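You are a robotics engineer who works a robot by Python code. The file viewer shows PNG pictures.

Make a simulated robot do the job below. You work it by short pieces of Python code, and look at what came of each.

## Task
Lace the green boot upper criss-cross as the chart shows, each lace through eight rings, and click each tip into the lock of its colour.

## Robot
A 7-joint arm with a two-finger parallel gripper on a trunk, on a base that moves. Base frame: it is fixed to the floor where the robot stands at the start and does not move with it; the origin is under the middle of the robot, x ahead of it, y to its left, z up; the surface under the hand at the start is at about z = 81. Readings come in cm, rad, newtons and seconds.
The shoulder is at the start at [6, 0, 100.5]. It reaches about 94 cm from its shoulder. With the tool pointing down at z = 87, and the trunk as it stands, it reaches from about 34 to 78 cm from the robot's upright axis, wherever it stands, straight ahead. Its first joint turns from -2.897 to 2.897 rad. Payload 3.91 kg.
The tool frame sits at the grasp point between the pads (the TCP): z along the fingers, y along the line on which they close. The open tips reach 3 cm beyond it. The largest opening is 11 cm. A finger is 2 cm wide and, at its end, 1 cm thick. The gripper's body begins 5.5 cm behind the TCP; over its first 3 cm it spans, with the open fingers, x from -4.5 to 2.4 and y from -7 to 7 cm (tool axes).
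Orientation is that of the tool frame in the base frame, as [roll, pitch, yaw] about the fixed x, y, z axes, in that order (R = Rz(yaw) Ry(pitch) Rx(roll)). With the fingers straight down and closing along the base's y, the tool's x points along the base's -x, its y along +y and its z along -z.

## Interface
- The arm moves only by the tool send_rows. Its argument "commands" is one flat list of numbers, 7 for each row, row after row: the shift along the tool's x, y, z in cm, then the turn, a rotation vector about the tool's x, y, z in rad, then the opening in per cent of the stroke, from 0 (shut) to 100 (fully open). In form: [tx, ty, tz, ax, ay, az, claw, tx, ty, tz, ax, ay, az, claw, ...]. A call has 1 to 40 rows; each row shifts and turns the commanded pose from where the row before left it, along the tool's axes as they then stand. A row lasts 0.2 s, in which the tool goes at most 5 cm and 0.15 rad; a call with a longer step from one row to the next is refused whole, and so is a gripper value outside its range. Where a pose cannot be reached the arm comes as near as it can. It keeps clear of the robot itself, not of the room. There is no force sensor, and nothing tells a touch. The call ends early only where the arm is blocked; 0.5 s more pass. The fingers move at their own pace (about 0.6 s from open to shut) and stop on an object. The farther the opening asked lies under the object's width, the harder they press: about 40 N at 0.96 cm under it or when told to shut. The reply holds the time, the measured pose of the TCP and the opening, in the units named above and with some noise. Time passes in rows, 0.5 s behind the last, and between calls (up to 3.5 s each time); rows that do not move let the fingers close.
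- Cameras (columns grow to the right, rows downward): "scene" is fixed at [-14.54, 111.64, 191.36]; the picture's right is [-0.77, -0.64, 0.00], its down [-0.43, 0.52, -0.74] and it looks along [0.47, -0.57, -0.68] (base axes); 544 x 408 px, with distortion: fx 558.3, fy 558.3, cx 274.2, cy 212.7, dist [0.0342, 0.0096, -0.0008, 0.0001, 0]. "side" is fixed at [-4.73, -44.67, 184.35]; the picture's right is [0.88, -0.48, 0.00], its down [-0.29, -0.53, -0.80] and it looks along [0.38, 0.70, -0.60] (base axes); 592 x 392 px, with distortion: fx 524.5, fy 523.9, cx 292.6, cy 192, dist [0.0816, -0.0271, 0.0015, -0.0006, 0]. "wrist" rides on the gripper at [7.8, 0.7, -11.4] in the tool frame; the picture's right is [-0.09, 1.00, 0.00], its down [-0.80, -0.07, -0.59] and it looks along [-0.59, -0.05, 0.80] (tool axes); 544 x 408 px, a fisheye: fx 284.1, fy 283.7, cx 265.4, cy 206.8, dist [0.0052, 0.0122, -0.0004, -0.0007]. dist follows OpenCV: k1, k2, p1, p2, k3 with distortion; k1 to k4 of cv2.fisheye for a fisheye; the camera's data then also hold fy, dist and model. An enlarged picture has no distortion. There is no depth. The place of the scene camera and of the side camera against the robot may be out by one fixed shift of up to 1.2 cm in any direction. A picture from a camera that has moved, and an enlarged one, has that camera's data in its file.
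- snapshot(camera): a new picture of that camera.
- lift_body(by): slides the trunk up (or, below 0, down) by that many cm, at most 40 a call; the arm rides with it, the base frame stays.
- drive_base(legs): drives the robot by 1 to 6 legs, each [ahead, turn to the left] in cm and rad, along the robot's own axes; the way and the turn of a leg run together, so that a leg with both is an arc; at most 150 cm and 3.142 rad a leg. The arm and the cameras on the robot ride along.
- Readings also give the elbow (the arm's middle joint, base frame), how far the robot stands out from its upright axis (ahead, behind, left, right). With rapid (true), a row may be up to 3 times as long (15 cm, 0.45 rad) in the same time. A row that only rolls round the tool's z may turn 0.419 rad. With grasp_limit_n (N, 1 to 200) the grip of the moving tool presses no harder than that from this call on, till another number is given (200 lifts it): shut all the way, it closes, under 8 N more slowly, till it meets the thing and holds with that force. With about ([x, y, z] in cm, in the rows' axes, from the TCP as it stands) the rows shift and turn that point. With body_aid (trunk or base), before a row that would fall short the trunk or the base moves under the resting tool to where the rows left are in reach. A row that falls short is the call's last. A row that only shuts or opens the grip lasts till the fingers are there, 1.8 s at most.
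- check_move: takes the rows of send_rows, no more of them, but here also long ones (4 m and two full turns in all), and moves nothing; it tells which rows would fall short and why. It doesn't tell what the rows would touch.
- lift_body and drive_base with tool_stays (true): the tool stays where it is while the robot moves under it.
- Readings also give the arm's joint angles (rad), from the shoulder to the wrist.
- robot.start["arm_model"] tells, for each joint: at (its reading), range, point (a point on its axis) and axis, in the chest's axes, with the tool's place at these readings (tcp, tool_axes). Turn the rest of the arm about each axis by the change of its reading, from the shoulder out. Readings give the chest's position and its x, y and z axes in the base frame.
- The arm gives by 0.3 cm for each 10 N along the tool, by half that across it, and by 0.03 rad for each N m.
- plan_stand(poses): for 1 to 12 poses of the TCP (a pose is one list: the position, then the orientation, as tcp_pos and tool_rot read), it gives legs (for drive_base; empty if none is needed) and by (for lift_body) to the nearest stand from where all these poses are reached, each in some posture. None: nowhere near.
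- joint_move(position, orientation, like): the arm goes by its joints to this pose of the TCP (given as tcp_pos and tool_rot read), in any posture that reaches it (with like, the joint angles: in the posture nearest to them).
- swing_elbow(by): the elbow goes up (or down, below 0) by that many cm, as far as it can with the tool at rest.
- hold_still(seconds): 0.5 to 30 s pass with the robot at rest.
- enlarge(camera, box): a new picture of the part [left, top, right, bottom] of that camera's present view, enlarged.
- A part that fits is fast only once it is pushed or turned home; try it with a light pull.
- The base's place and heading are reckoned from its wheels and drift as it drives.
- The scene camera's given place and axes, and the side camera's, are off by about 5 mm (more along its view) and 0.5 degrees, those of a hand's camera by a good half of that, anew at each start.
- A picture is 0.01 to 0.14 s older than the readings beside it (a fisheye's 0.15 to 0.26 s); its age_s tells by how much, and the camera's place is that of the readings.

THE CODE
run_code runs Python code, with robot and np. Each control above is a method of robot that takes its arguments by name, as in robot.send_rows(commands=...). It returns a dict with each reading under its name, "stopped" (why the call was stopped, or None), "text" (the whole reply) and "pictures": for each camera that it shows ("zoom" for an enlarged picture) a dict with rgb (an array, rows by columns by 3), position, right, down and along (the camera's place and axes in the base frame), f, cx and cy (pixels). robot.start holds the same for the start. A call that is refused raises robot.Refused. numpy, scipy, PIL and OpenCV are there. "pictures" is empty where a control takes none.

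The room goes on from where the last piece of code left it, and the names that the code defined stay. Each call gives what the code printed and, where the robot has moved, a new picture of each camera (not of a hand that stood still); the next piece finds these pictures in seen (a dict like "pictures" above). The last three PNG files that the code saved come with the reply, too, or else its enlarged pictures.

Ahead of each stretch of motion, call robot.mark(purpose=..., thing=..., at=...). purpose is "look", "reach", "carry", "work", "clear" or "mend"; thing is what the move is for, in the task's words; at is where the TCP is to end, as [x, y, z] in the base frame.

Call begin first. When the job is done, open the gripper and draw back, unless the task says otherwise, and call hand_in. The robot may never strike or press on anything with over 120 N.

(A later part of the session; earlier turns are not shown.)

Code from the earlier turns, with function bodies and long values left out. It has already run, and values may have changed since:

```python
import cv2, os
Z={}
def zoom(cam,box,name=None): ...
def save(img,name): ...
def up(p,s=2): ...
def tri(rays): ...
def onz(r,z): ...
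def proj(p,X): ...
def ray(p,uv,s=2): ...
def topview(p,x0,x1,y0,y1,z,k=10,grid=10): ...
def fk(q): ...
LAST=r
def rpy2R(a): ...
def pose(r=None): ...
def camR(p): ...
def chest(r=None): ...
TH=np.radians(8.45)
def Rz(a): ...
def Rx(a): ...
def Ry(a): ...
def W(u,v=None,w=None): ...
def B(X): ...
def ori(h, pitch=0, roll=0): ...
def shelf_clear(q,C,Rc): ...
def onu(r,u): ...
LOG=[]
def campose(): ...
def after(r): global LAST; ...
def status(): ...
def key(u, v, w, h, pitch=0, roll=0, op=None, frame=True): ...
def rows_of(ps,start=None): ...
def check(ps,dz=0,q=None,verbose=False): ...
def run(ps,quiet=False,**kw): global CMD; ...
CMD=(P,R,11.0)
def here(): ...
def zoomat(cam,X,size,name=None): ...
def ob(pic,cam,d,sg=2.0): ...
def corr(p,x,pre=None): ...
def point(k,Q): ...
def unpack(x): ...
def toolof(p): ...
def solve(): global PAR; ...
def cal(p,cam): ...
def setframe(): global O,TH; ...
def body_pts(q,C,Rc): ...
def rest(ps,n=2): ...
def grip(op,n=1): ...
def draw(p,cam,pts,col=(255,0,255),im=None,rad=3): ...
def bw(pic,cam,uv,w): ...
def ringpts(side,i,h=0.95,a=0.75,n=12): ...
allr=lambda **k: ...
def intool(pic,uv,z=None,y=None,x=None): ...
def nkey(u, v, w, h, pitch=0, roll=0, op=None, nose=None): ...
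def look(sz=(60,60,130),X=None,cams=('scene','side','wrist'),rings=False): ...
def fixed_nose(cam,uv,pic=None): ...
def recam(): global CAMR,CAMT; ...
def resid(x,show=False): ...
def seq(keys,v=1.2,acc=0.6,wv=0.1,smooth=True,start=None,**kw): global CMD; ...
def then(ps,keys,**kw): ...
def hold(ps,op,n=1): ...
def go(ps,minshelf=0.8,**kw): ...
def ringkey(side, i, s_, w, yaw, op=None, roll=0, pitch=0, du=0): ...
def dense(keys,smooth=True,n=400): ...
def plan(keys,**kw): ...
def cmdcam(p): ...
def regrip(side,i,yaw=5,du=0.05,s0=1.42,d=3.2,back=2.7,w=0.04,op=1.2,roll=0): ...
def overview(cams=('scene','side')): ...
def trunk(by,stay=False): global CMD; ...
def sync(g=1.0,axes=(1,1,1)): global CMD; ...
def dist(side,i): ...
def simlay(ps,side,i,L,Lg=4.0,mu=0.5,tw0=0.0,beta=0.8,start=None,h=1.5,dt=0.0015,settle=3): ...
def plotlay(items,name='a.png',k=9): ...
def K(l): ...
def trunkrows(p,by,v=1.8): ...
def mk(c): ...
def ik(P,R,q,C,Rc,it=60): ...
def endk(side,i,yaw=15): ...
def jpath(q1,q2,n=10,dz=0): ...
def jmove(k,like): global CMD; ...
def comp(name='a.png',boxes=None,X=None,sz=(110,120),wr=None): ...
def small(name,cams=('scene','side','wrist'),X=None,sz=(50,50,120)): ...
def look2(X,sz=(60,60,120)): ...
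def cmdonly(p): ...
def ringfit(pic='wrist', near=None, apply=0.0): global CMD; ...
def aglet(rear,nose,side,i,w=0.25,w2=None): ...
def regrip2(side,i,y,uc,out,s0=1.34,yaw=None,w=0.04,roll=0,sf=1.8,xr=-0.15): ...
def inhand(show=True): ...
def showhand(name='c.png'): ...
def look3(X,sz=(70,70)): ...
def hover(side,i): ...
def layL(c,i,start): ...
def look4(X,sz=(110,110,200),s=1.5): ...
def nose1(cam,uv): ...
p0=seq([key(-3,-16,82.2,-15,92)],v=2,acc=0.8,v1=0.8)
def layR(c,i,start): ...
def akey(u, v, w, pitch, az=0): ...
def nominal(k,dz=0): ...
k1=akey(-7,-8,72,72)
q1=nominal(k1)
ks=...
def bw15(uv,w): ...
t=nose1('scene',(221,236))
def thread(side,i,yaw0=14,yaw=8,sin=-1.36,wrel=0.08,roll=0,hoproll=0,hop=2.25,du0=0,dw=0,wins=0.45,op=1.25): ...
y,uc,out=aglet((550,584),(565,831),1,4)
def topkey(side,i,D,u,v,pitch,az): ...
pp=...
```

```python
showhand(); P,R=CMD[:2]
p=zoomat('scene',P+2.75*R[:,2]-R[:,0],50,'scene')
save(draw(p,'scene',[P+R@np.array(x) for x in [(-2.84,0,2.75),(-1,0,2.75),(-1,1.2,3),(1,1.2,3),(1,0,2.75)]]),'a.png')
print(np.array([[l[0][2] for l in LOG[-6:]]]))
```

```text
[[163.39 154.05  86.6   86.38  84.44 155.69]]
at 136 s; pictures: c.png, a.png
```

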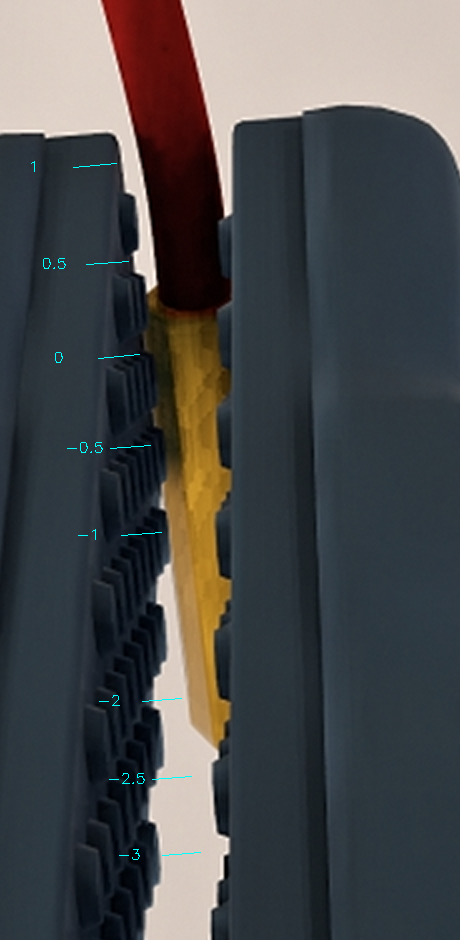

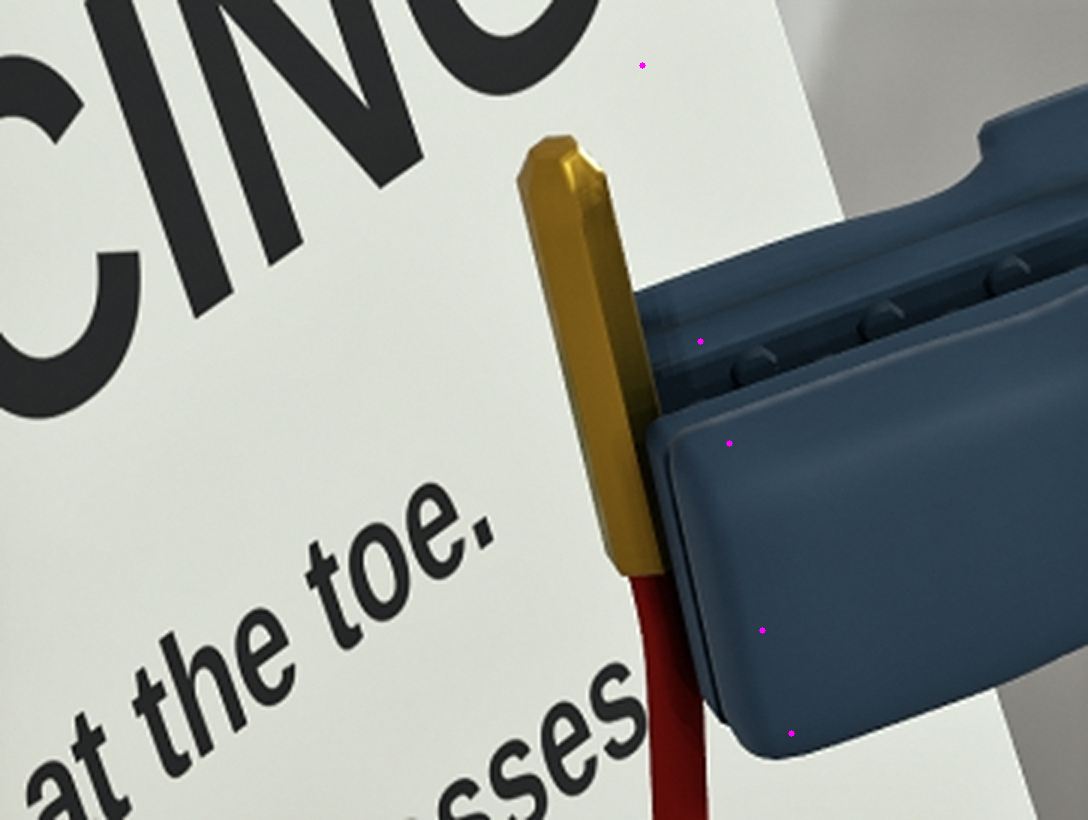

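```python
sync(0.7,(0,0,1))
def hover(side,i,roll=0): return ringkey(side,i,-3.9,2.6,16,du=-0.1,roll=-side*roll)
pT=trunkrows(CMD,-12)
ks=[akey(0,24,51,60,35),akey(6.5,26,37,55,35),key(9,24,24,20,45),key(15,19,12,-5,32),key(11,14,7,-45,14,6),key(7.3,9,4.5,-72,4,9),hover(-1,5,6)]
ps1=seq(ks,v=4.2,acc=0.8,wv=0.14,start=pT[-1]); res,q=check(ps1,dz=-12); print(res[:,1])
plotlay([simlay(pT+[pT[-1]]*2+ps1,1,4,76,mu=1.0,Lg=3.6)],k=5)
```

```text
rows 30 ikerr 0.00 shelf 2.6 wall 10.6 dq 0.23 lim 0.56 q6min 0.87 q end [-0.1   0.18 -0.13  1.75  0.03  1.1   1.55]
[24.63 23.59 21.98 19.71 16.85 14.11 11.19  8.39  6.6   5.93  5.47  5.02  4.38  2.83  3.72  3.43  3.54  4.13  3.61  3.23  2.9   2.59  3.09  4.07
  4.75  4.77  4.15  3.76  3.44  3.31]
at 136 s; pictures: a.png
```

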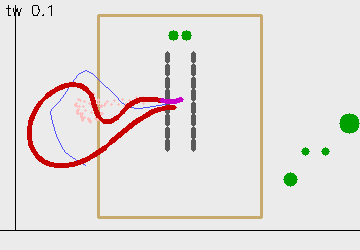

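```python
robot.mark(purpose='carry',thing='red lace tip to right ring 5',at=[float(x) for x in hover(-1,5,6)[0]])
trunk(-12); sync(0.7,(0,0,1))
ks=[akey(-1,25.5,51,60,35),akey(6,28,37,55,35),key(9,26,23,20,45),key(15.5,20,11.5,-5,32),key(11,15,6.8,-45,14,6),key(7,9.5,4.5,-72,4,9),hover(-1,5,6)]
go(rest(seq(ks,v=4.2,acc=0.8,wv=0.14),2)); look4(W(9,1.5,1.5),(80,70,170))
```

```text
t 137.5 stop None tipB [-4.01 19.08 62.02] err [-0.01  0.08  0.01] rd [-0.01  0.02 -0.11] rot err [-0.001, -0.002, 0.001] w 0.38 q [-0.15 -0.    0.16  0.67  0.33  1.11 -0.21] chest z 79.42 shelf [25.2 30.6]
rows 33 ikerr 0.00 shelf 2.6 wall 10.4 dq 0.25 lim 0.47 q6min 0.85 q end [-0.15  0.19 -0.18  1.75  0.04  1.1   1.54]
t 144.6 stop None tipB [8.73 1.36 2.71] err [-0.08  0.21  0.11] rd [-0.07  0.01  0.12] rot err [-0.003, -0.003, 0.003] w 0.38 q [-0.15  0.18 -0.19  1.76  0.04  1.1   1.55] chest z 79.42 shelf [ 3.5 11.8]
at 145 s; pictures: scene, wrist, side, a.png, c.png
```

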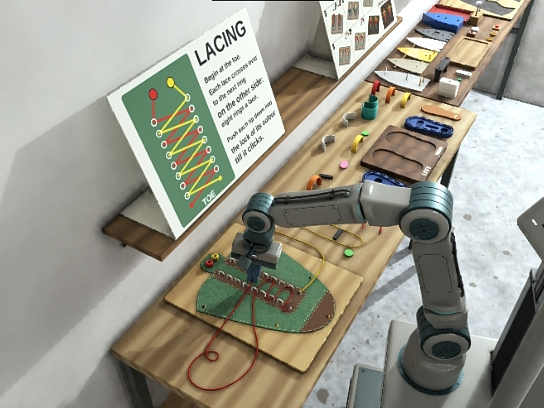

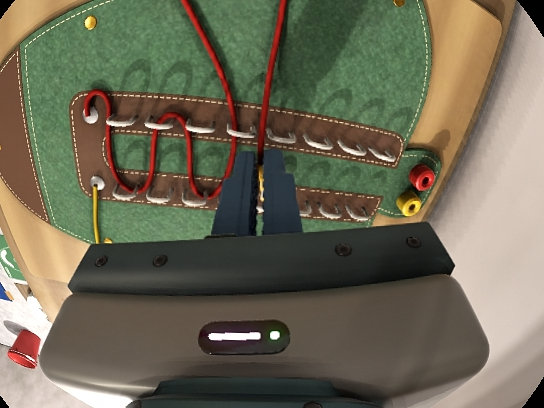

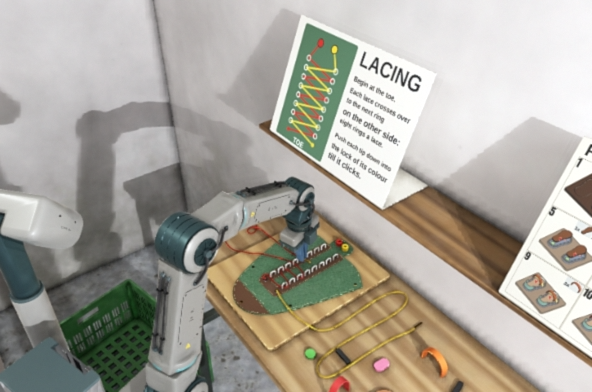

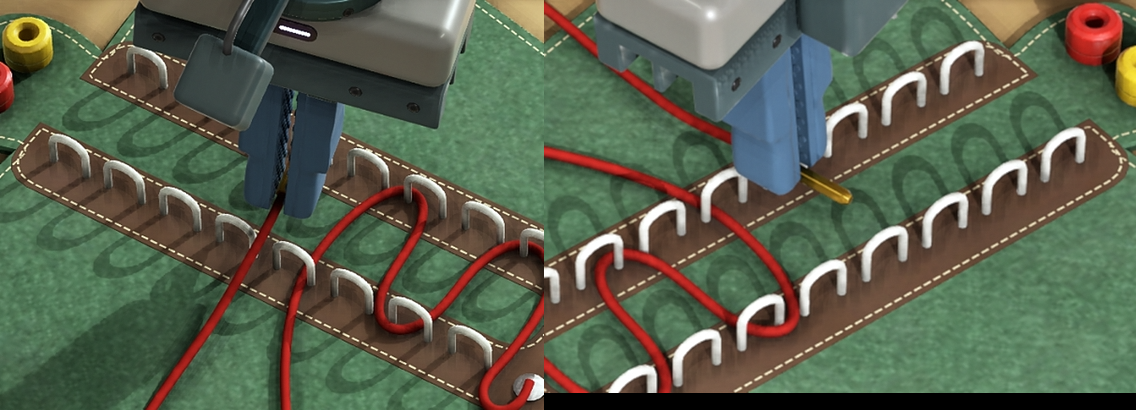

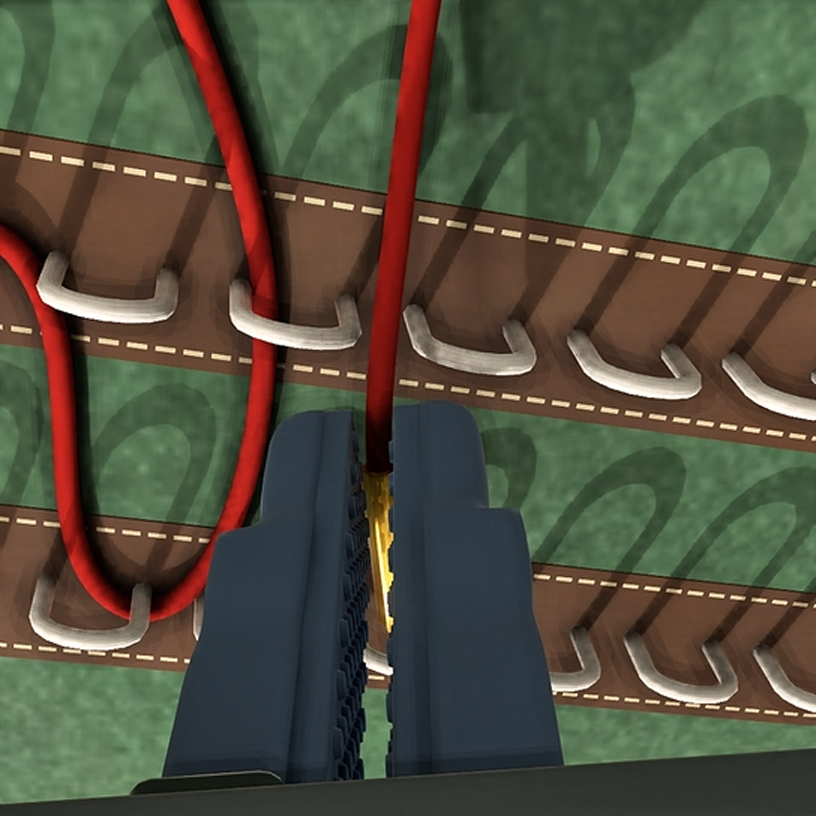

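```python
from scipy.optimize import minimize
from scipy.ndimage import map_coordinates
def ringfit(apply=0.0,gz=None,show=False):
    global CMD
    z=zoom('wrist',[120,10,410,240]); p=cal(cmdonly(z),'wrist'); im=cv2.GaussianBlur(z['rgb'],(0,0),0.6).astype(np.float32); mx=im.max(2); mn=im.min(2)
    m=np.clip((0.30-(mx-mn)/(mx+1))/0.1,0,1)*np.clip((mx-45)/20,0,1)*(im[...,1]<im[...,0]+8); m=cv2.GaussianBlur(m.astype(np.float32),(0,0),2.0)
    P,R=CMD[:2]; tip=B(P); pts=np.vstack([ringpts(s_,i,h=0.9,n=16)[2:-2] for s_ in(1,-1) for i in range(1,9) if abs((i-1)*2.5-tip[0])<8.5]); uv=proj(p,pts)
    ok=(uv>10).all(1)&(uv<533).all(1); o=R.T@(p['position']-P); d=(pts-p['position'])@R; hw=LAST['width']/2
    for t in np.linspace(0.2,1,40):
        x=o+d*t; ok&=~((np.abs(x[:,0])<1.5)&(np.abs(x[:,1])<hw+1.8)&(x[:,2]<3.3))&~((x[:,0]<2.7)&(x[:,2]<-5.2))
    pts=pts[ok]; Rb=Rz(TH)
    def f(d):
        uv=proj(p,pts-Rb@d); return -map_coordinates(m,[uv[:,1],uv[:,0]],order=1).mean()
    g=min((f(np.array([a,b,0])),a,b) for a in np.arange(-.4,.41,.05) for b in np.arange(-.4,.41,.05)); x0=np.array([g[1],g[2],0])
    s_=minimize(f,x0,method='Nelder-Mead',options=dict(initial_simplex=np.vstack([x0,x0+0.06*np.eye(3)]),xatol=2e-3,fatol=1e-5)); d=s_.x
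    Pm,_=here(); Pm=(Pm+np.array(LAST['tcp_pos']))/2
    print('hand offset',d,'score %.2f n %d'%(-s_.fun,len(pts)),'readings',B(Pm)-B(P))
    if show:
        im=up(z).copy()
        for u in proj(p,pts-Rb@d)*2+.5: cv2.circle(im,(int(round(u[0])),int(round(u[1]))),1,(255,0,255),-1)
        save(im[100:900],'b.png')
    q=cmdonly(Z['wrist']); Z['wrist_fit']=dict(q,position=q['position']+Rb@d)
    dd=np.array([d[0],d[1],(d[2]+(Pm-P)[2])/2]); CMD=(P+apply*(Rb@dd),R,CMD[2]); return d
ringfit(show=True); t=nose1('side',(848,198)); nose1('side',(805,174))
```

```text
hand offset [-0.04  0.09 -0.1 ] score 0.75 n 168 readings [-0.08  0.11  0.11]
tool [-2.49  0.    3.2 ] boot [ 9.51 -1.23  2.4 ]
tool [-0.8   0.    3.13] boot [9.04 0.39 2.47]
at 145 s; pictures: b.png
```

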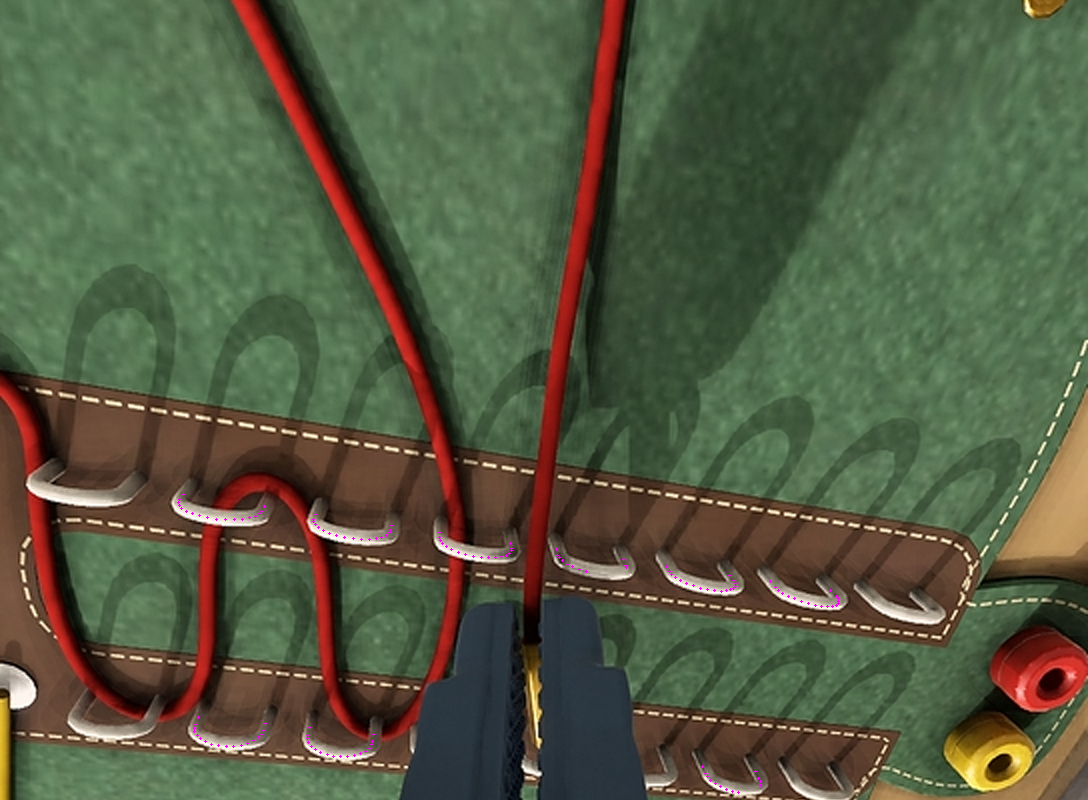

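```python
ringfit(apply=0.8)
robot.mark(purpose='work',thing='red lace tip through right ring 5',at=[float(x) for x in ringkey(-1,5,-1.38,0.5,8)[0]])
go(thread(-1,5,du0=0,dw=0.42,roll=3,hoproll=5,hop=2.3,op=1.3,sin=-1.33)); look4(W(10,-1.5,0.5),(70,70,160),s=2)
```

```text
hand offset [-0.04  0.09 -0.1 ] score 0.76 n 168 readings [-0.08  0.11  0.11]
rows 15 ikerr 0.00 shelf 2.5 wall 10.6 dq 0.03 lim 0.82 q6min 1.11 q end [-0.09  0.2  -0.25  1.74  0.05  1.12  1.61]
t 147.9 stop None tipB [10.18 -4.05  2.13] err [ 0.07  0.04 -0.07] rd [0.05 0.07 0.  ] rot err [0.001, 0.002, -0.002] w 1.29 q [-0.09  0.2  -0.25  1.74  0.05  1.11  1.61] chest z 79.42 shelf [ 2.6 10.7]
at 148 s; pictures: scene, wrist, side, a.png, c.png
```

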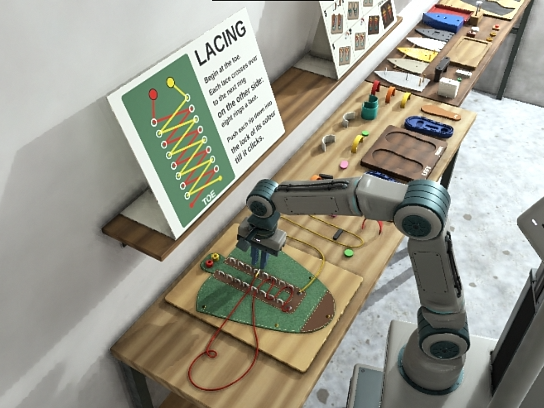

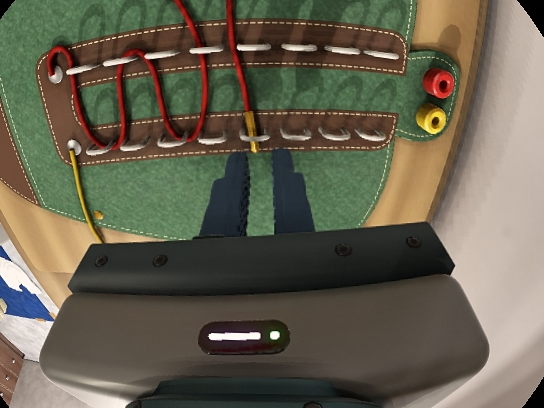

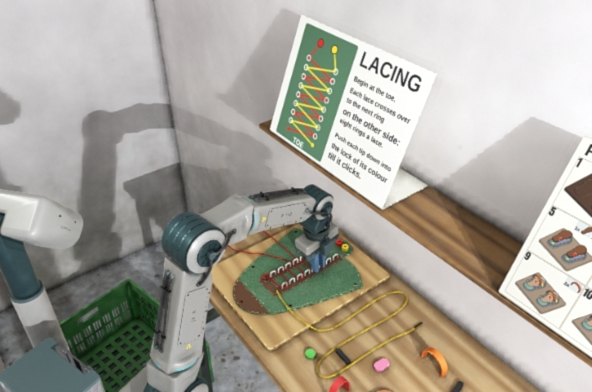

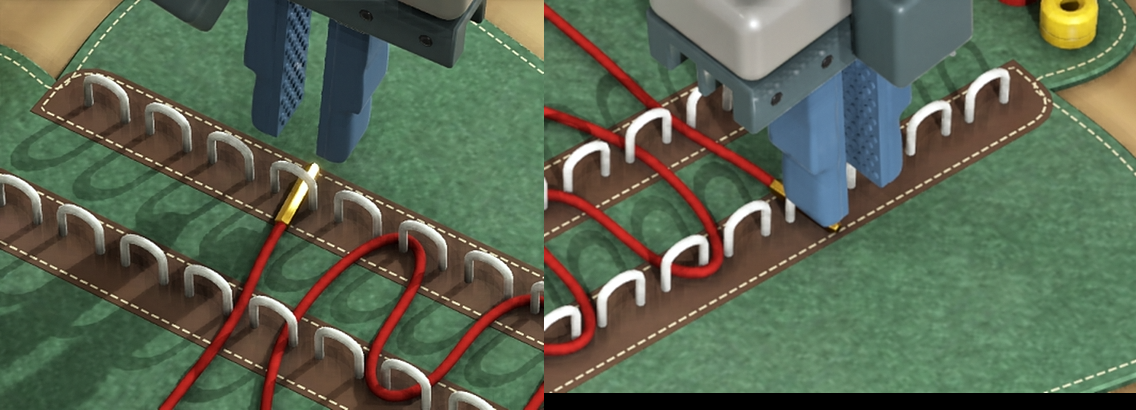

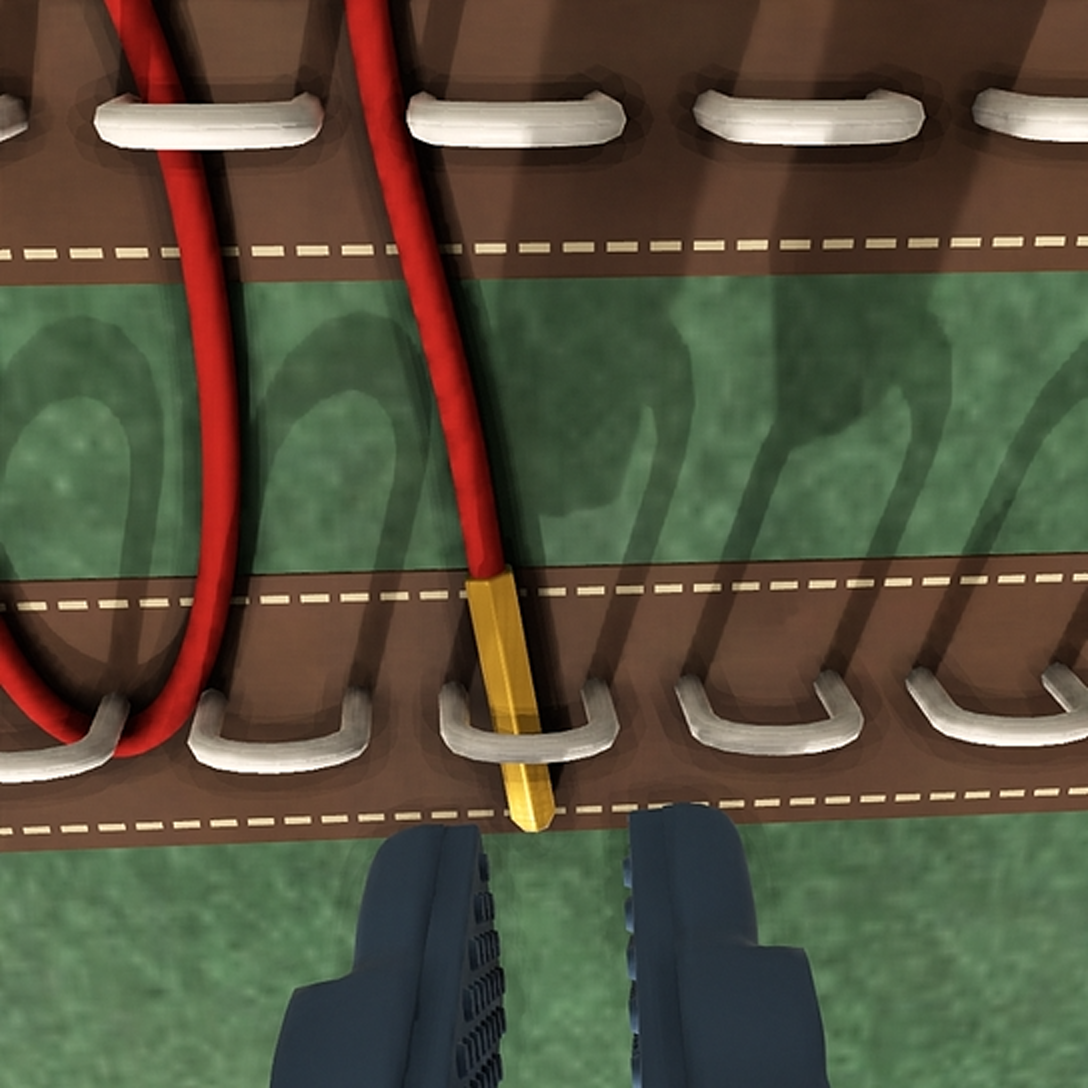

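```python
def regrip(side,i,yaw=5,du=0.05,s0=1.42,d=3.2,back=2.7,w=-0.05,op=1.2,roll=0):
    k=lambda s_,w_,o=None,r_=roll: ringkey(side,i,s_,w_,yaw,op=o,du=du,roll=r_)
    ps=seq([k(s0+0.05,0.9),k(s0,w)],v=0.9,acc=0.4); ps=hold(rest(ps,1),0)
    ps=then(ps,[k(s0+0.5,w+0.17),k(s0+d-0.4,w+0.17),k(s0+d,w+0.1)],v=1.2,acc=0.5); ps=hold(rest(ps,1),1.0)
    ps=then(ps,[k(s0+d-back+0.5,w+0.13),k(s0+d-back,w)],v=1.2,acc=0.5); ps=hold(rest(ps,1),0,2)
    return ps
ringfit(apply=0.8); y,uc,out=aglet((490,574),(533,819),-1,5)
robot.mark(purpose='work',thing='red lace tip out of right ring 5',at=[float(x) for x in ringkey(-1,5,1.8,0.0,5)[0]])
go(regrip2(-1,5,y,uc,out,s0=1.38,w=-0.05)); showhand(); ringfit()
pp=seq(K([(10,-8,0.9,-85,5,4),(7.5,-14,5,-75,15,9),(3,-19,18,-52,30,4)])+[akey(1,-20,42,56,0),topkey(-1,5,68.4,0,-15,102,0)],v=4.6,acc=0.7,wv=0.14,v1=0.5); check(pp)
```

```text
hand offset [ 0.12  0.1  -0.06] score 0.89 n 271 readings [ 0.06  0.05 -0.04]
rear [ 9.68 -1.28  0.25] nose [10.05 -3.92  0.25] len 2.67 yaw 8.0 du -0.12 out 1.32
rows 19 ikerr 0.00 shelf 2.5 wall 9.8 dq 0.03 lim 0.82 q6min 1.16 q end [-0.08  0.27 -0.25  1.72  0.07  1.16  1.58]
t 153.4 stop None tipB [ 9.96 -4.31  0.15] err [-0.11  0.08  0.2 ] rd [-0.26 -0.02  0.06] rot err [-0.001, -0.002, -0.0] w 0.44 q [-0.08  0.27 -0.26  1.72  0.07  1.17  1.58] chest z 79.42 shelf [ 3.5 10.2]
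hand offset [-0.08  0.04  0.05] score 0.90 n 254 readings [-0.19  0.03  0.13]
rows 23 ikerr 0.00 shelf 3.5 wall 10.2 dq 0.12 lim 0.66 q6min 0.70 q end [-0.33 -0.35 -0.24  1.1  -0.82  0.7   0.48]
at 153 s; pictures: scene, wrist, side, c.png
```

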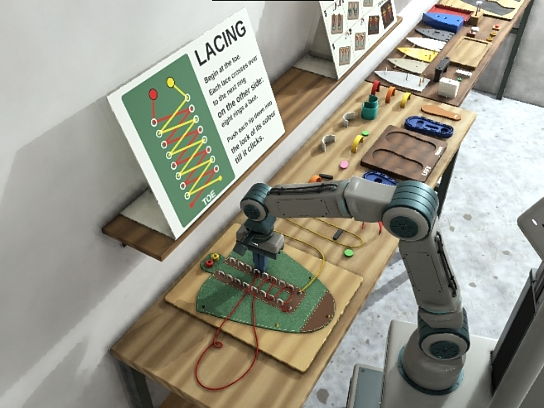

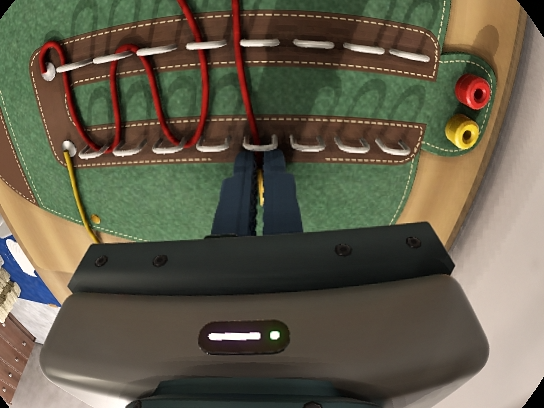

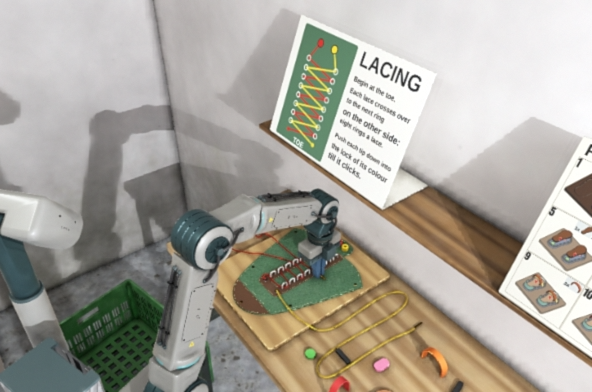

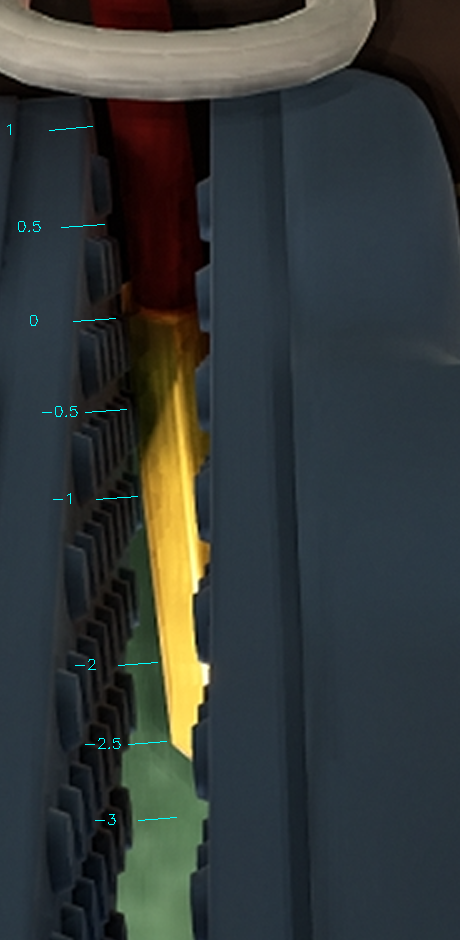

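```python
robot.mark(purpose='work',thing='pull red lace through right ring 5',at=[float(x) for x in pp[-1][0]])
go(rest(pp,1)); print(dist(-1,5)); look3(W(6,0,0),(80,80))
def layplan(side,i,L,k1,ks,roll,v=4.2):
    q1=nominal(k1); pj,cl=jpath(np.array(LAST['joint angles']),q1); print('joint move clearance %.1f'%cl,q1)
    ps=seq(ks+[hover(-side,i+1,roll)],v=v,acc=0.8,wv=0.14,start=pj[-1]); res,q=check(ps,q=q1); print(res[:,1].round(1).tolist())
    plotlay([simlay(pj+[pj[-1]]*2+ps,side,i,L,mu=1.0,Lg=3.6)],k=5,name='b.png'); return q1
k1=akey(-2,-9,58,76); ks=[akey(-2,-14.5,48,58),akey(6.5,-16.5,35,52),key(10.5,-17,20,10,48),key(18,-16,9,25,36,-4),key(14.5,-13,6,52,14,-12),key(10.3,-8.5,4.3,72,4,-16)]
q1=layplan(-1,5,69,k1,ks,12)
```

```text
rows 24 ikerr 0.00 shelf 3.5 wall 10.2 dq 0.12 lim 0.66 q6min 0.70 q end [-0.33 -0.35 -0.24  1.1  -0.82  0.7   0.48]
t 158.4 stop None tipB [ -0.06 -15.14  67.85] err [-0.06 -0.13  0.03] rd [-0.18 -0.15 -0.03] rot err [0.003, 0.002, 0.002] w 0.44 q [-0.29 -0.35 -0.23  1.1  -0.78  0.69  0.46] chest z 79.45 shelf [29.2 34.6]
68.37986168441903
joint move clearance 29.2 [ 0.3  -0.34  0.    1.08  0.15  1.08 -0.11]
rows 27 ikerr 0.00 shelf 1.7 wall 7.3 dq 0.23 lim 0.66 q6min 0.69 q end [-0.12  0.19 -0.16  1.76 -0.09  1.02 -0.99]
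[30.1, 30.0, 29.4, 28.0, 25.7, 22.5, 18.5, 14.5, 11.4, 9.7, 8.2, 5.3, 4.1, 4.0, 4.1, 3.2, 2.3, 1.8, 1.7, 1.7, 3.4, 5.2, 5.4, 4.5, 3.9, 3.4, 3.2]
at 159 s; pictures: scene, wrist, side, a.png, b.png
```

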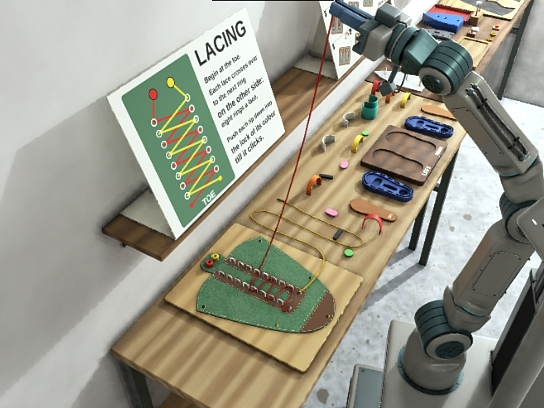

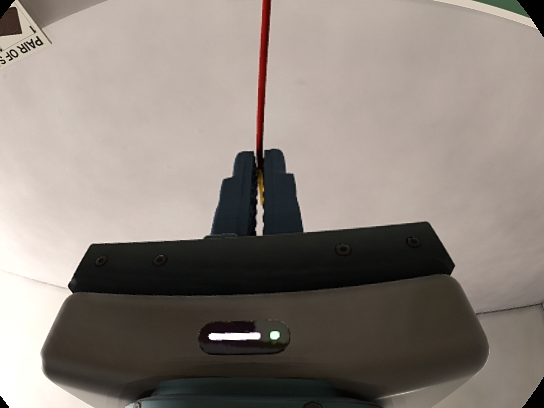

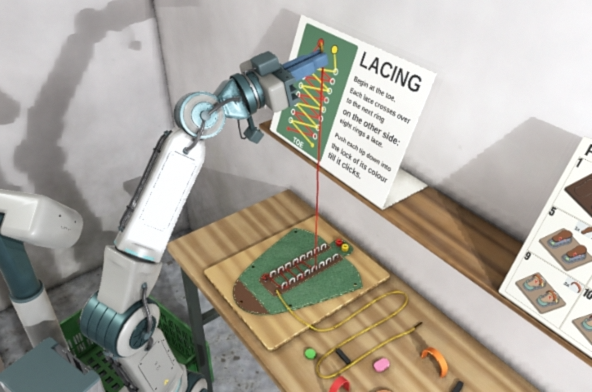

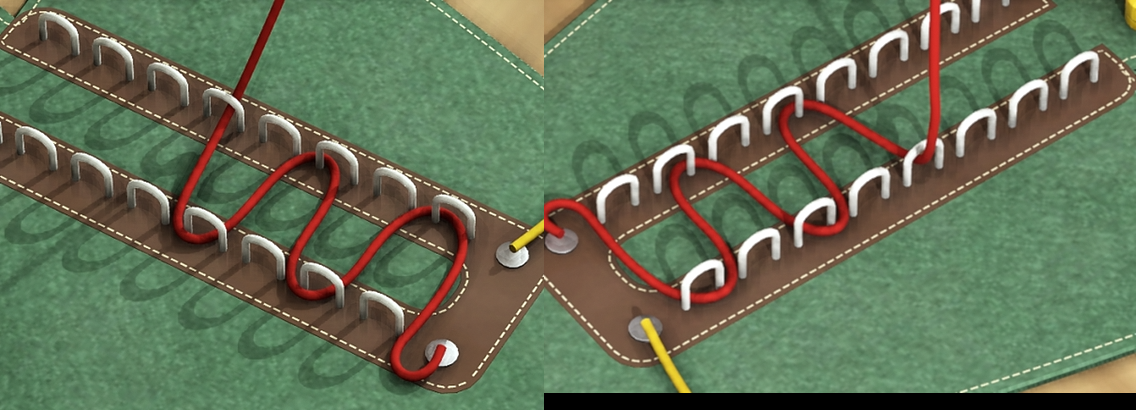

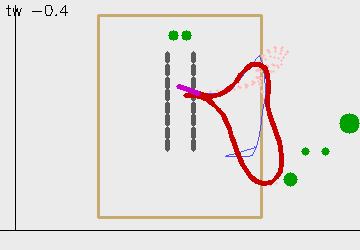

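```python
k1=akey(-3,-6.5,58,76); ks=[akey(-2.5,-11.5,48,58),akey(6.5,-15,35,52),key(10.5,-16.5,20,10,50),key(18,-16,9,25,41,-6),key(14.5,-13,6,52,16,-15),key(10.3,-8.5,4.3,72,4,-16)]
q1=nominal(k1)
robot.mark(purpose='carry',thing='red lace tip to left ring 6',at=[float(x) for x in hover(1,6,12)[0]])
jmove(k1,q1)
go(rest(seq(ks+[hover(1,6,12)],v=4.2,acc=0.8,wv=0.14),2)); look4(W(11.5,-1.5,1.5),(80,110,170)); ringfit(apply=0.8)
```

```text
t 161.2 stop None tipB [-2.96 -6.5  58.03] err [0.04 0.01 0.02] rd [-0.05  0.08 -0.09] rot err [0.002, -0.001, 0.002] w 0.44 q [ 0.28 -0.35 -0.01  1.09  0.26  1.1  -0.18] chest z 79.42 shelf [30.2 35.7]
rows 29 ikerr 0.00 shelf 3.2 wall 8.1 dq 0.21 lim 0.62 q6min 0.60 q end [-0.13  0.19 -0.17  1.76 -0.09  1.02 -0.99]
t 167.5 stop None tipB [11.41 -1.21  2.71] err [ 0.09 -0.06  0.1 ] rd [-0.   -0.06  0.03] rot err [0.007, -0.002, 0.001] w 0.44 q [-0.14  0.19 -0.19  1.76 -0.09  1.01 -0.99] chest z 79.43 shelf [ 3.3 10.2]
hand offset [0.   0.01 0.03] score 0.92 n 209 readings [ 0.04 -0.06  0.07]
at 168 s; pictures: scene, wrist, side, a.png, c.png
```

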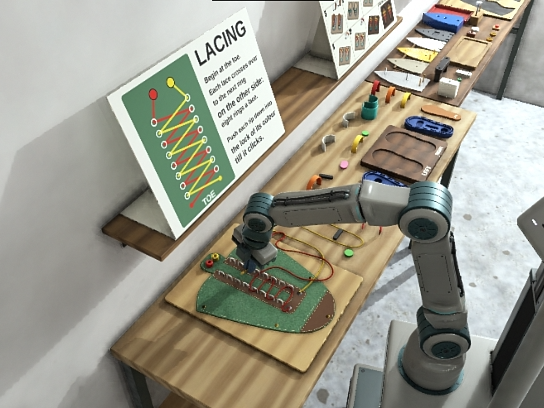

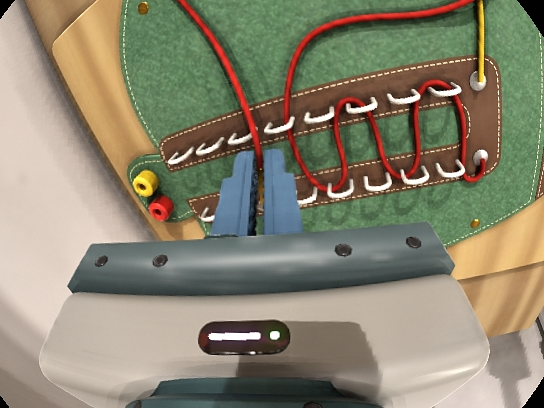

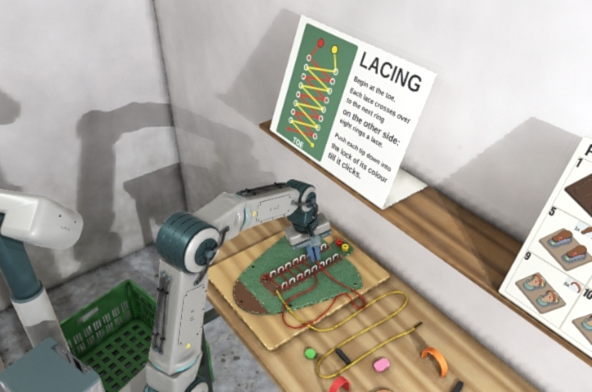

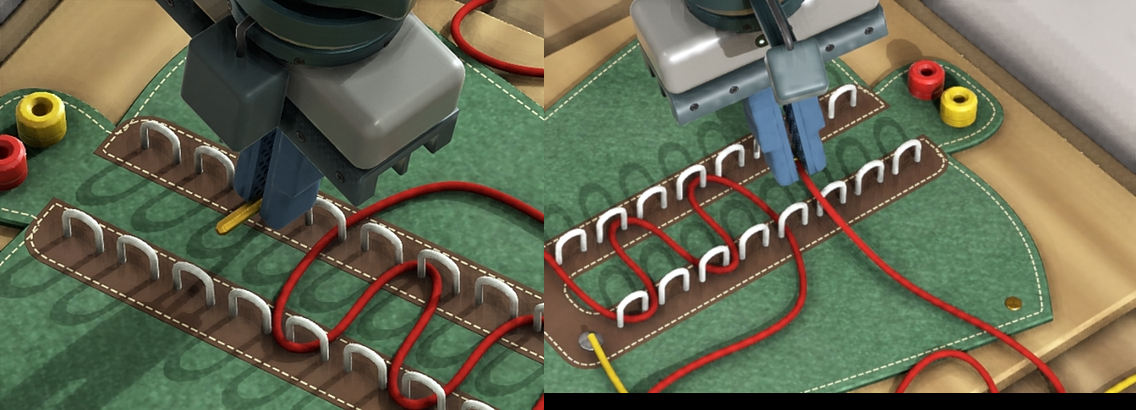

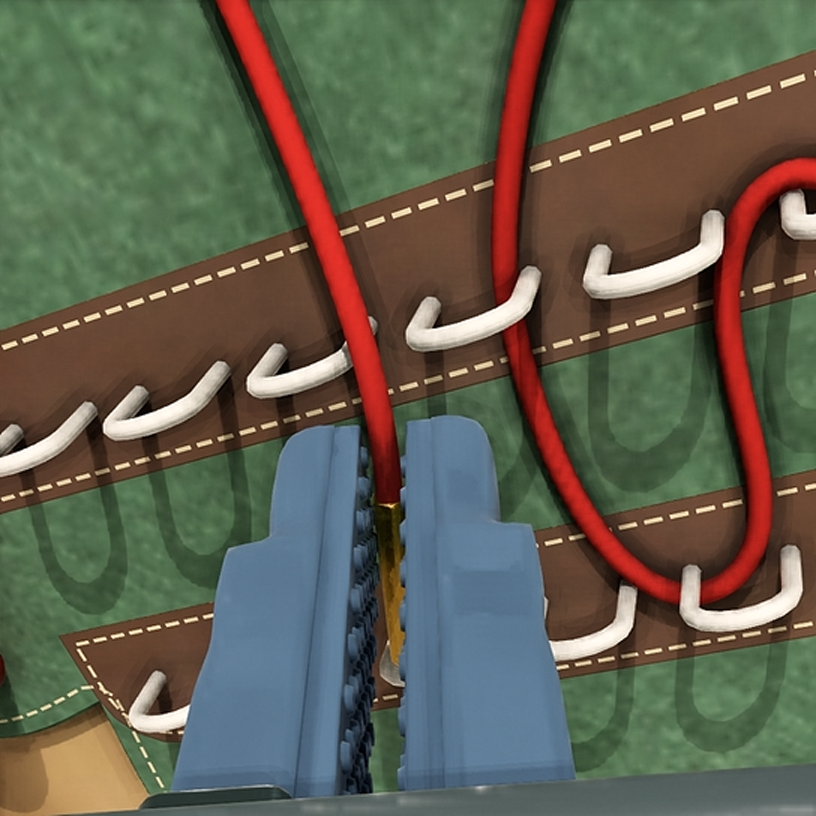

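```python
print(bw15((373,380),2.7),bw15((355,320),2.6)); t=nose1('scene',(219,231)); assert abs(t[2]-2.75)<0.3
def thread(side,i,yaw0=14,yaw=8,sin=-1.36,wrel=0.08,roll=0,hoproll=0,hop=2.2,du0=0,dw=0,wins=0.45,op=1.3):
    sg=-side; k=lambda s_,w_,y,o=None,r_=roll,d=0: ringkey(side,i,s_,w_,y,op=o,roll=sg*r_,du=d)
    wrel+=1.2*np.sin(np.radians(roll)); hop+=1.6*np.sin(np.radians(hoproll))
    ps=seq([k(-3.55,1.9+dw,yaw0,None,(roll+2*hoproll)/3,du0),k(-3.45,0.85+dw,yaw0,d=du0),k(-3.25,wins+0.05+dw,yaw0),k(-2.5,wins+dw,(yaw0+yaw)/2),k(sin,wrel+dw,yaw)],v=0.9,acc=0.4)
    ps=hold(rest(ps,1),0.95)
    ps=then(ps,[k(sin-0.15,1.1,yaw,None,(roll+2*hoproll)/3),k(-1.35,hop,yaw,None,hoproll),k(0,hop+0.1,yaw-2,op,hoproll),k(1.5,hop-0.1,yaw-3,op,hoproll)],v=1.2,acc=0.6)
    return rest(ps)
robot.mark(purpose='work',thing='red lace tip through left ring 6',at=[float(x) for x in ringkey(1,6,-1.38,0.2,8)[0]])
go(thread(1,6,du0=-0.25,roll=4,hoproll=11),minshelf=1.5); look4(W(12.5,1.5,0.5),(70,70,160),s=2)
```

```text
[10.91 -2.67  2.7 ] [10.87 -3.43  2.6 ]
tool [-2.62  0.    2.89] boot [12.    1.37  2.74]
rows 16 ikerr 0.00 shelf 2.1 wall 8.3 dq 0.06 lim 0.84 q6min 1.04 q end [-0.17  0.26 -0.14  1.66 -0.05  1.05 -1.12]
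t 170.8 stop None tipB [12.8   4.18  2.34] err [ 0.2   0.09 -0.06] rd [ 0.03  0.07 -0.14] rot err [-0.002, 0.001, -0.003] w 1.31 q [-0.16  0.26 -0.13  1.66 -0.05  1.04 -1.12] chest z 79.43 shelf [2.3 9.3]
at 171 s; pictures: scene, wrist, side, a.png, c.png
```

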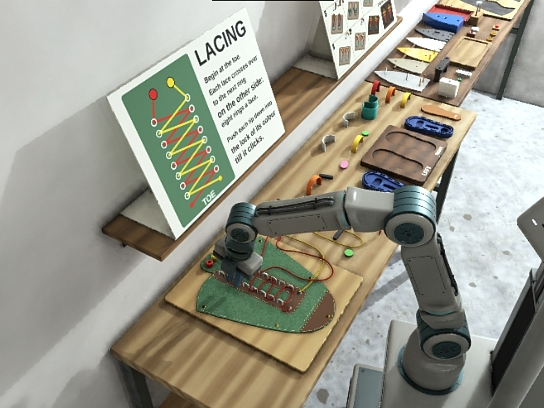

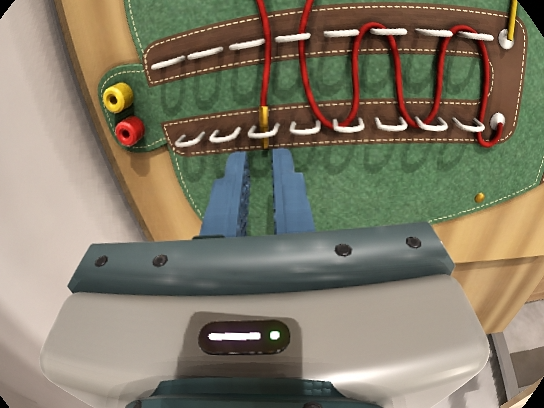

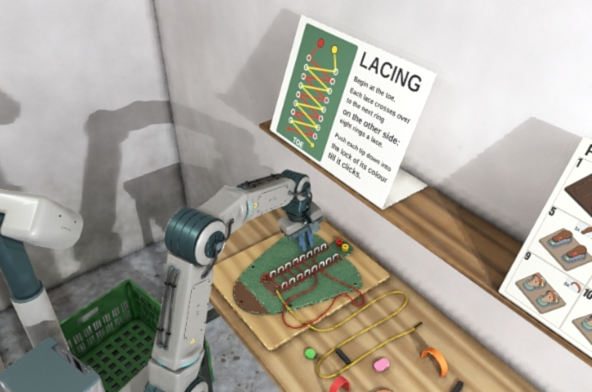

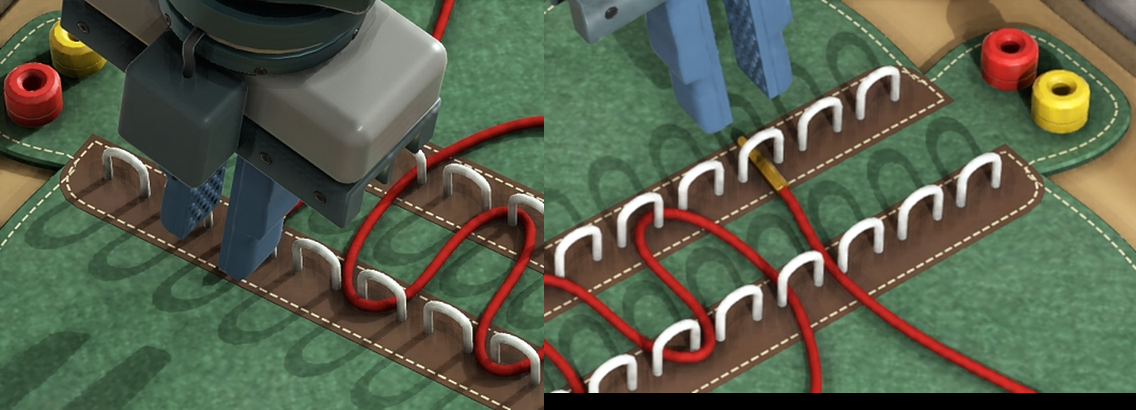

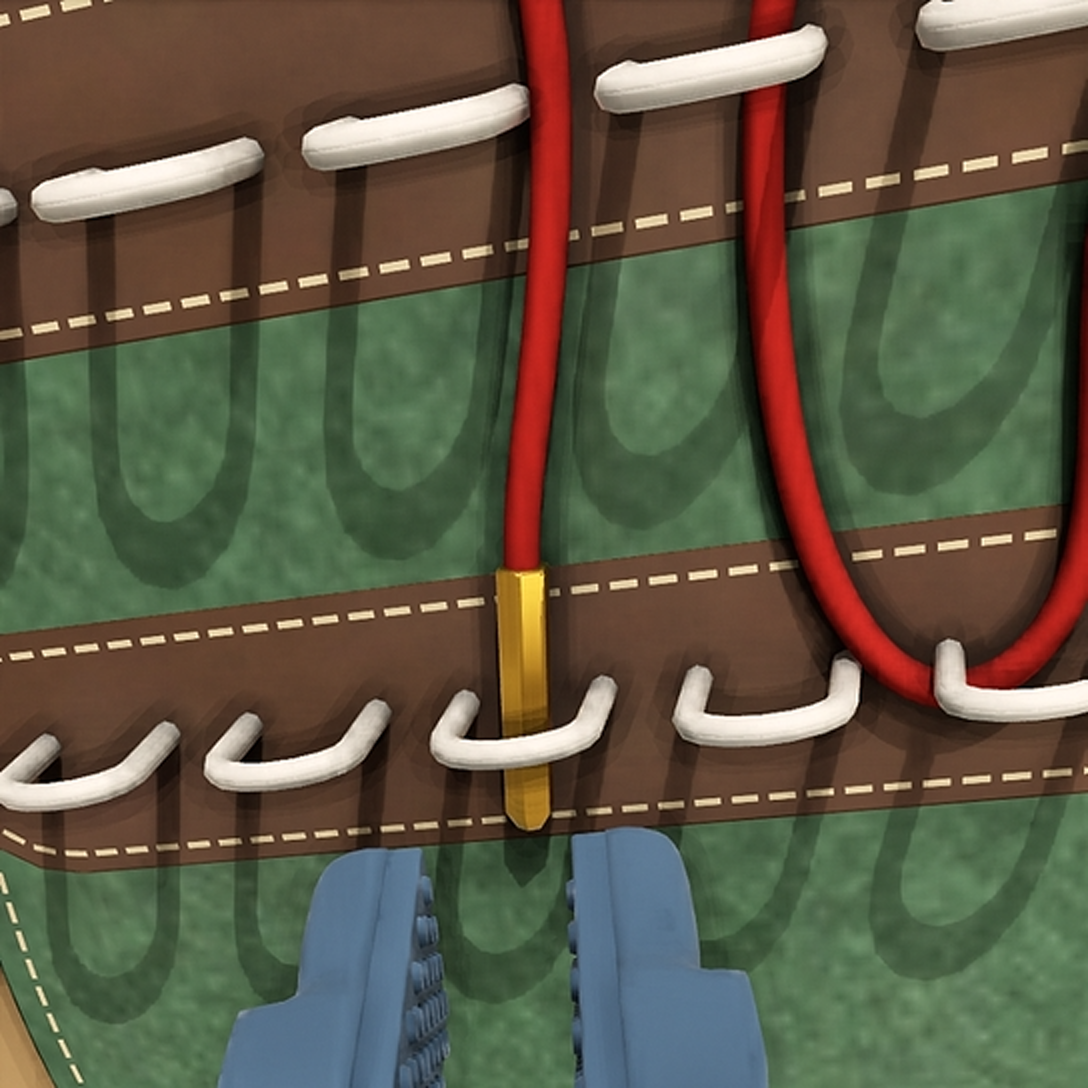

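```python
status()
ringfit(apply=0.8); y,uc,out=aglet((521,566),(528,818),1,6)
robot.mark(purpose='work',thing='red lace tip out of left ring 6',at=[float(x) for x in ringkey(1,6,1.8,0.0,5)[0]])
go(regrip2(1,6,y,uc,out,s0=1.38,w=-0.05),minshelf=1.5); showhand(); ringfit()
pp=seq(K([(12.5,8,0.7,85,5,-6),(10,14,4,78,15,-13),(4,20,17,62,32,-6)])+[akey(1,22,38,52,35),topkey(1,6,61.4,0,17,85,33)],v=4.6,acc=0.7,wv=0.14,v1=0.5); res,q=check(pp); print(res[:,1].round(1).tolist())
```

```text
t 170.8 stop None tipB [12.8   4.18  2.34] err [ 0.2   0.09 -0.06] rd [ 0.03  0.07 -0.14] rot err [-0.002, 0.001, -0.003] w 1.31 q [-0.16  0.26 -0.13  1.66 -0.05  1.04 -1.12] chest z 79.43 shelf [2.3 9.3]
hand offset [ 0.01  0.09 -0.15] score 0.97 n 240 readings [ 0.12  0.08 -0.1 ]
rear [12.32  1.22  0.25] nose [12.73  3.9   0.25] len 2.70 yaw 8.7 du 0.05 out 1.30
rows 19 ikerr 0.00 shelf 1.5 wall 7.1 dq 0.08 lim 0.77 q6min 1.14 q end [-0.11  0.39 -0.11  1.54  0.04  1.22 -1.19]
Traceback (most recent call last):
  File "code78", line 4, in <module>
    go(regrip2(1,6,y,uc,out,s0=1.38,w=-0.05),minshelf=1.5); showhand(); ringfit()
    ~~^^^^^^^^^^^^^^^^^^^^^^^^^^^^^^^^^^^^^^^^^^^^^^^^^^^^
  File "code36", line 12, in go
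    assert res[:,0].max()<0.1 and res[:,1].min()>minshelf and res[:,2].min()>1, 'unsafe'
           ^^^^^^^^^^^^^^^^^^^^^^^^^^^^^^^^^^^^^^^^^^^^^^^^^^^^^^^^^^^^^^^^^^^
AssertionError: unsafe
at 171 s; pictures: 402_zoom.png
```

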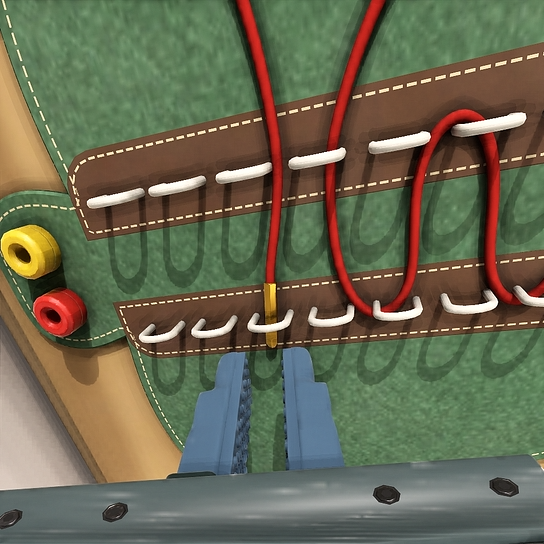

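```python
def regrip(side,i,yaw=5,du=0.05,s0=1.42,d=3.2,back=2.7,w=-0.05,op=1.2,roll=0):
    # roll: lean kept on the way down (deg toward the toe); the grips are upright
    k=lambda s_,w_,o=None,r_=0: ringkey(side,i,s_,w_,yaw,op=o,du=du,roll=-side*r_)
    ps=seq([k(s0+0.05,0.75,None,roll),k(s0,w)],v=0.9,acc=0.4); ps=hold(rest(ps,1),0)
    ps=then(ps,[k(s0+0.5,w+0.17),k(s0+d-0.4,w+0.17),k(s0+d,w+0.1)],v=1.2,acc=0.5); ps=hold(rest(ps,1),1.0)
    ps=then(ps,[k(s0+d-back+0.5,w+0.13),k(s0+d-back,w)],v=1.2,acc=0.5); ps=hold(rest(ps,1),0,2)
    return ps
go(regrip2(1,6,y,uc,out,s0=1.38,w=-0.05,roll=7),minshelf=1.5); ringfit(); showhand()
pp=seq(K([(12.5,8,0.7,85,5,-6),(10,14,4,78,15,-13),(4,20,17,62,32,-6)])+[akey(1,22,38,52,35),topkey(1,6,61.4,0,17,85,33)],v=4.6,acc=0.7,wv=0.14,v1=0.5); res,q=check(pp); print(res[:,1].round(1).tolist())
```

```text
rows 19 ikerr 0.00 shelf 2.4 wall 7.1 dq 0.08 lim 0.77 q6min 1.06 q end [-0.11  0.39 -0.11  1.54  0.04  1.22 -1.19]
t 176.3 stop None tipB [12.61  4.29  0.14] err [-0.13 -0.1   0.19] rd [-0.01 -0.22  0.24] rot err [0.001, -0.0, -0.0] w 0.43 q [-0.1   0.38 -0.1   1.54  0.04  1.22 -1.2 ] chest z 79.43 shelf [2.6 7.5]
hand offset [-0.04 -0.12  0.09] score 0.97 n 234 readings [-0.07 -0.16  0.21]
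rows 21 ikerr 0.00 shelf 2.9 wall 7.6 dq 0.12 lim 0.82 q6min 0.80 q end [-0.3  -0.12 -0.02  1.    0.27  0.8  -0.21]
[2.9, 3.1, 3.1, 3.3, 4.4, 5.9, 5.2, 4.5, 4.8, 5.0, 7.3, 9.4, 11.4, 13.6, 16.1, 18.0, 19.3, 20.3, 21.0, 21.5, 21.7]
at 176 s; pictures: scene, wrist, side, c.png
```

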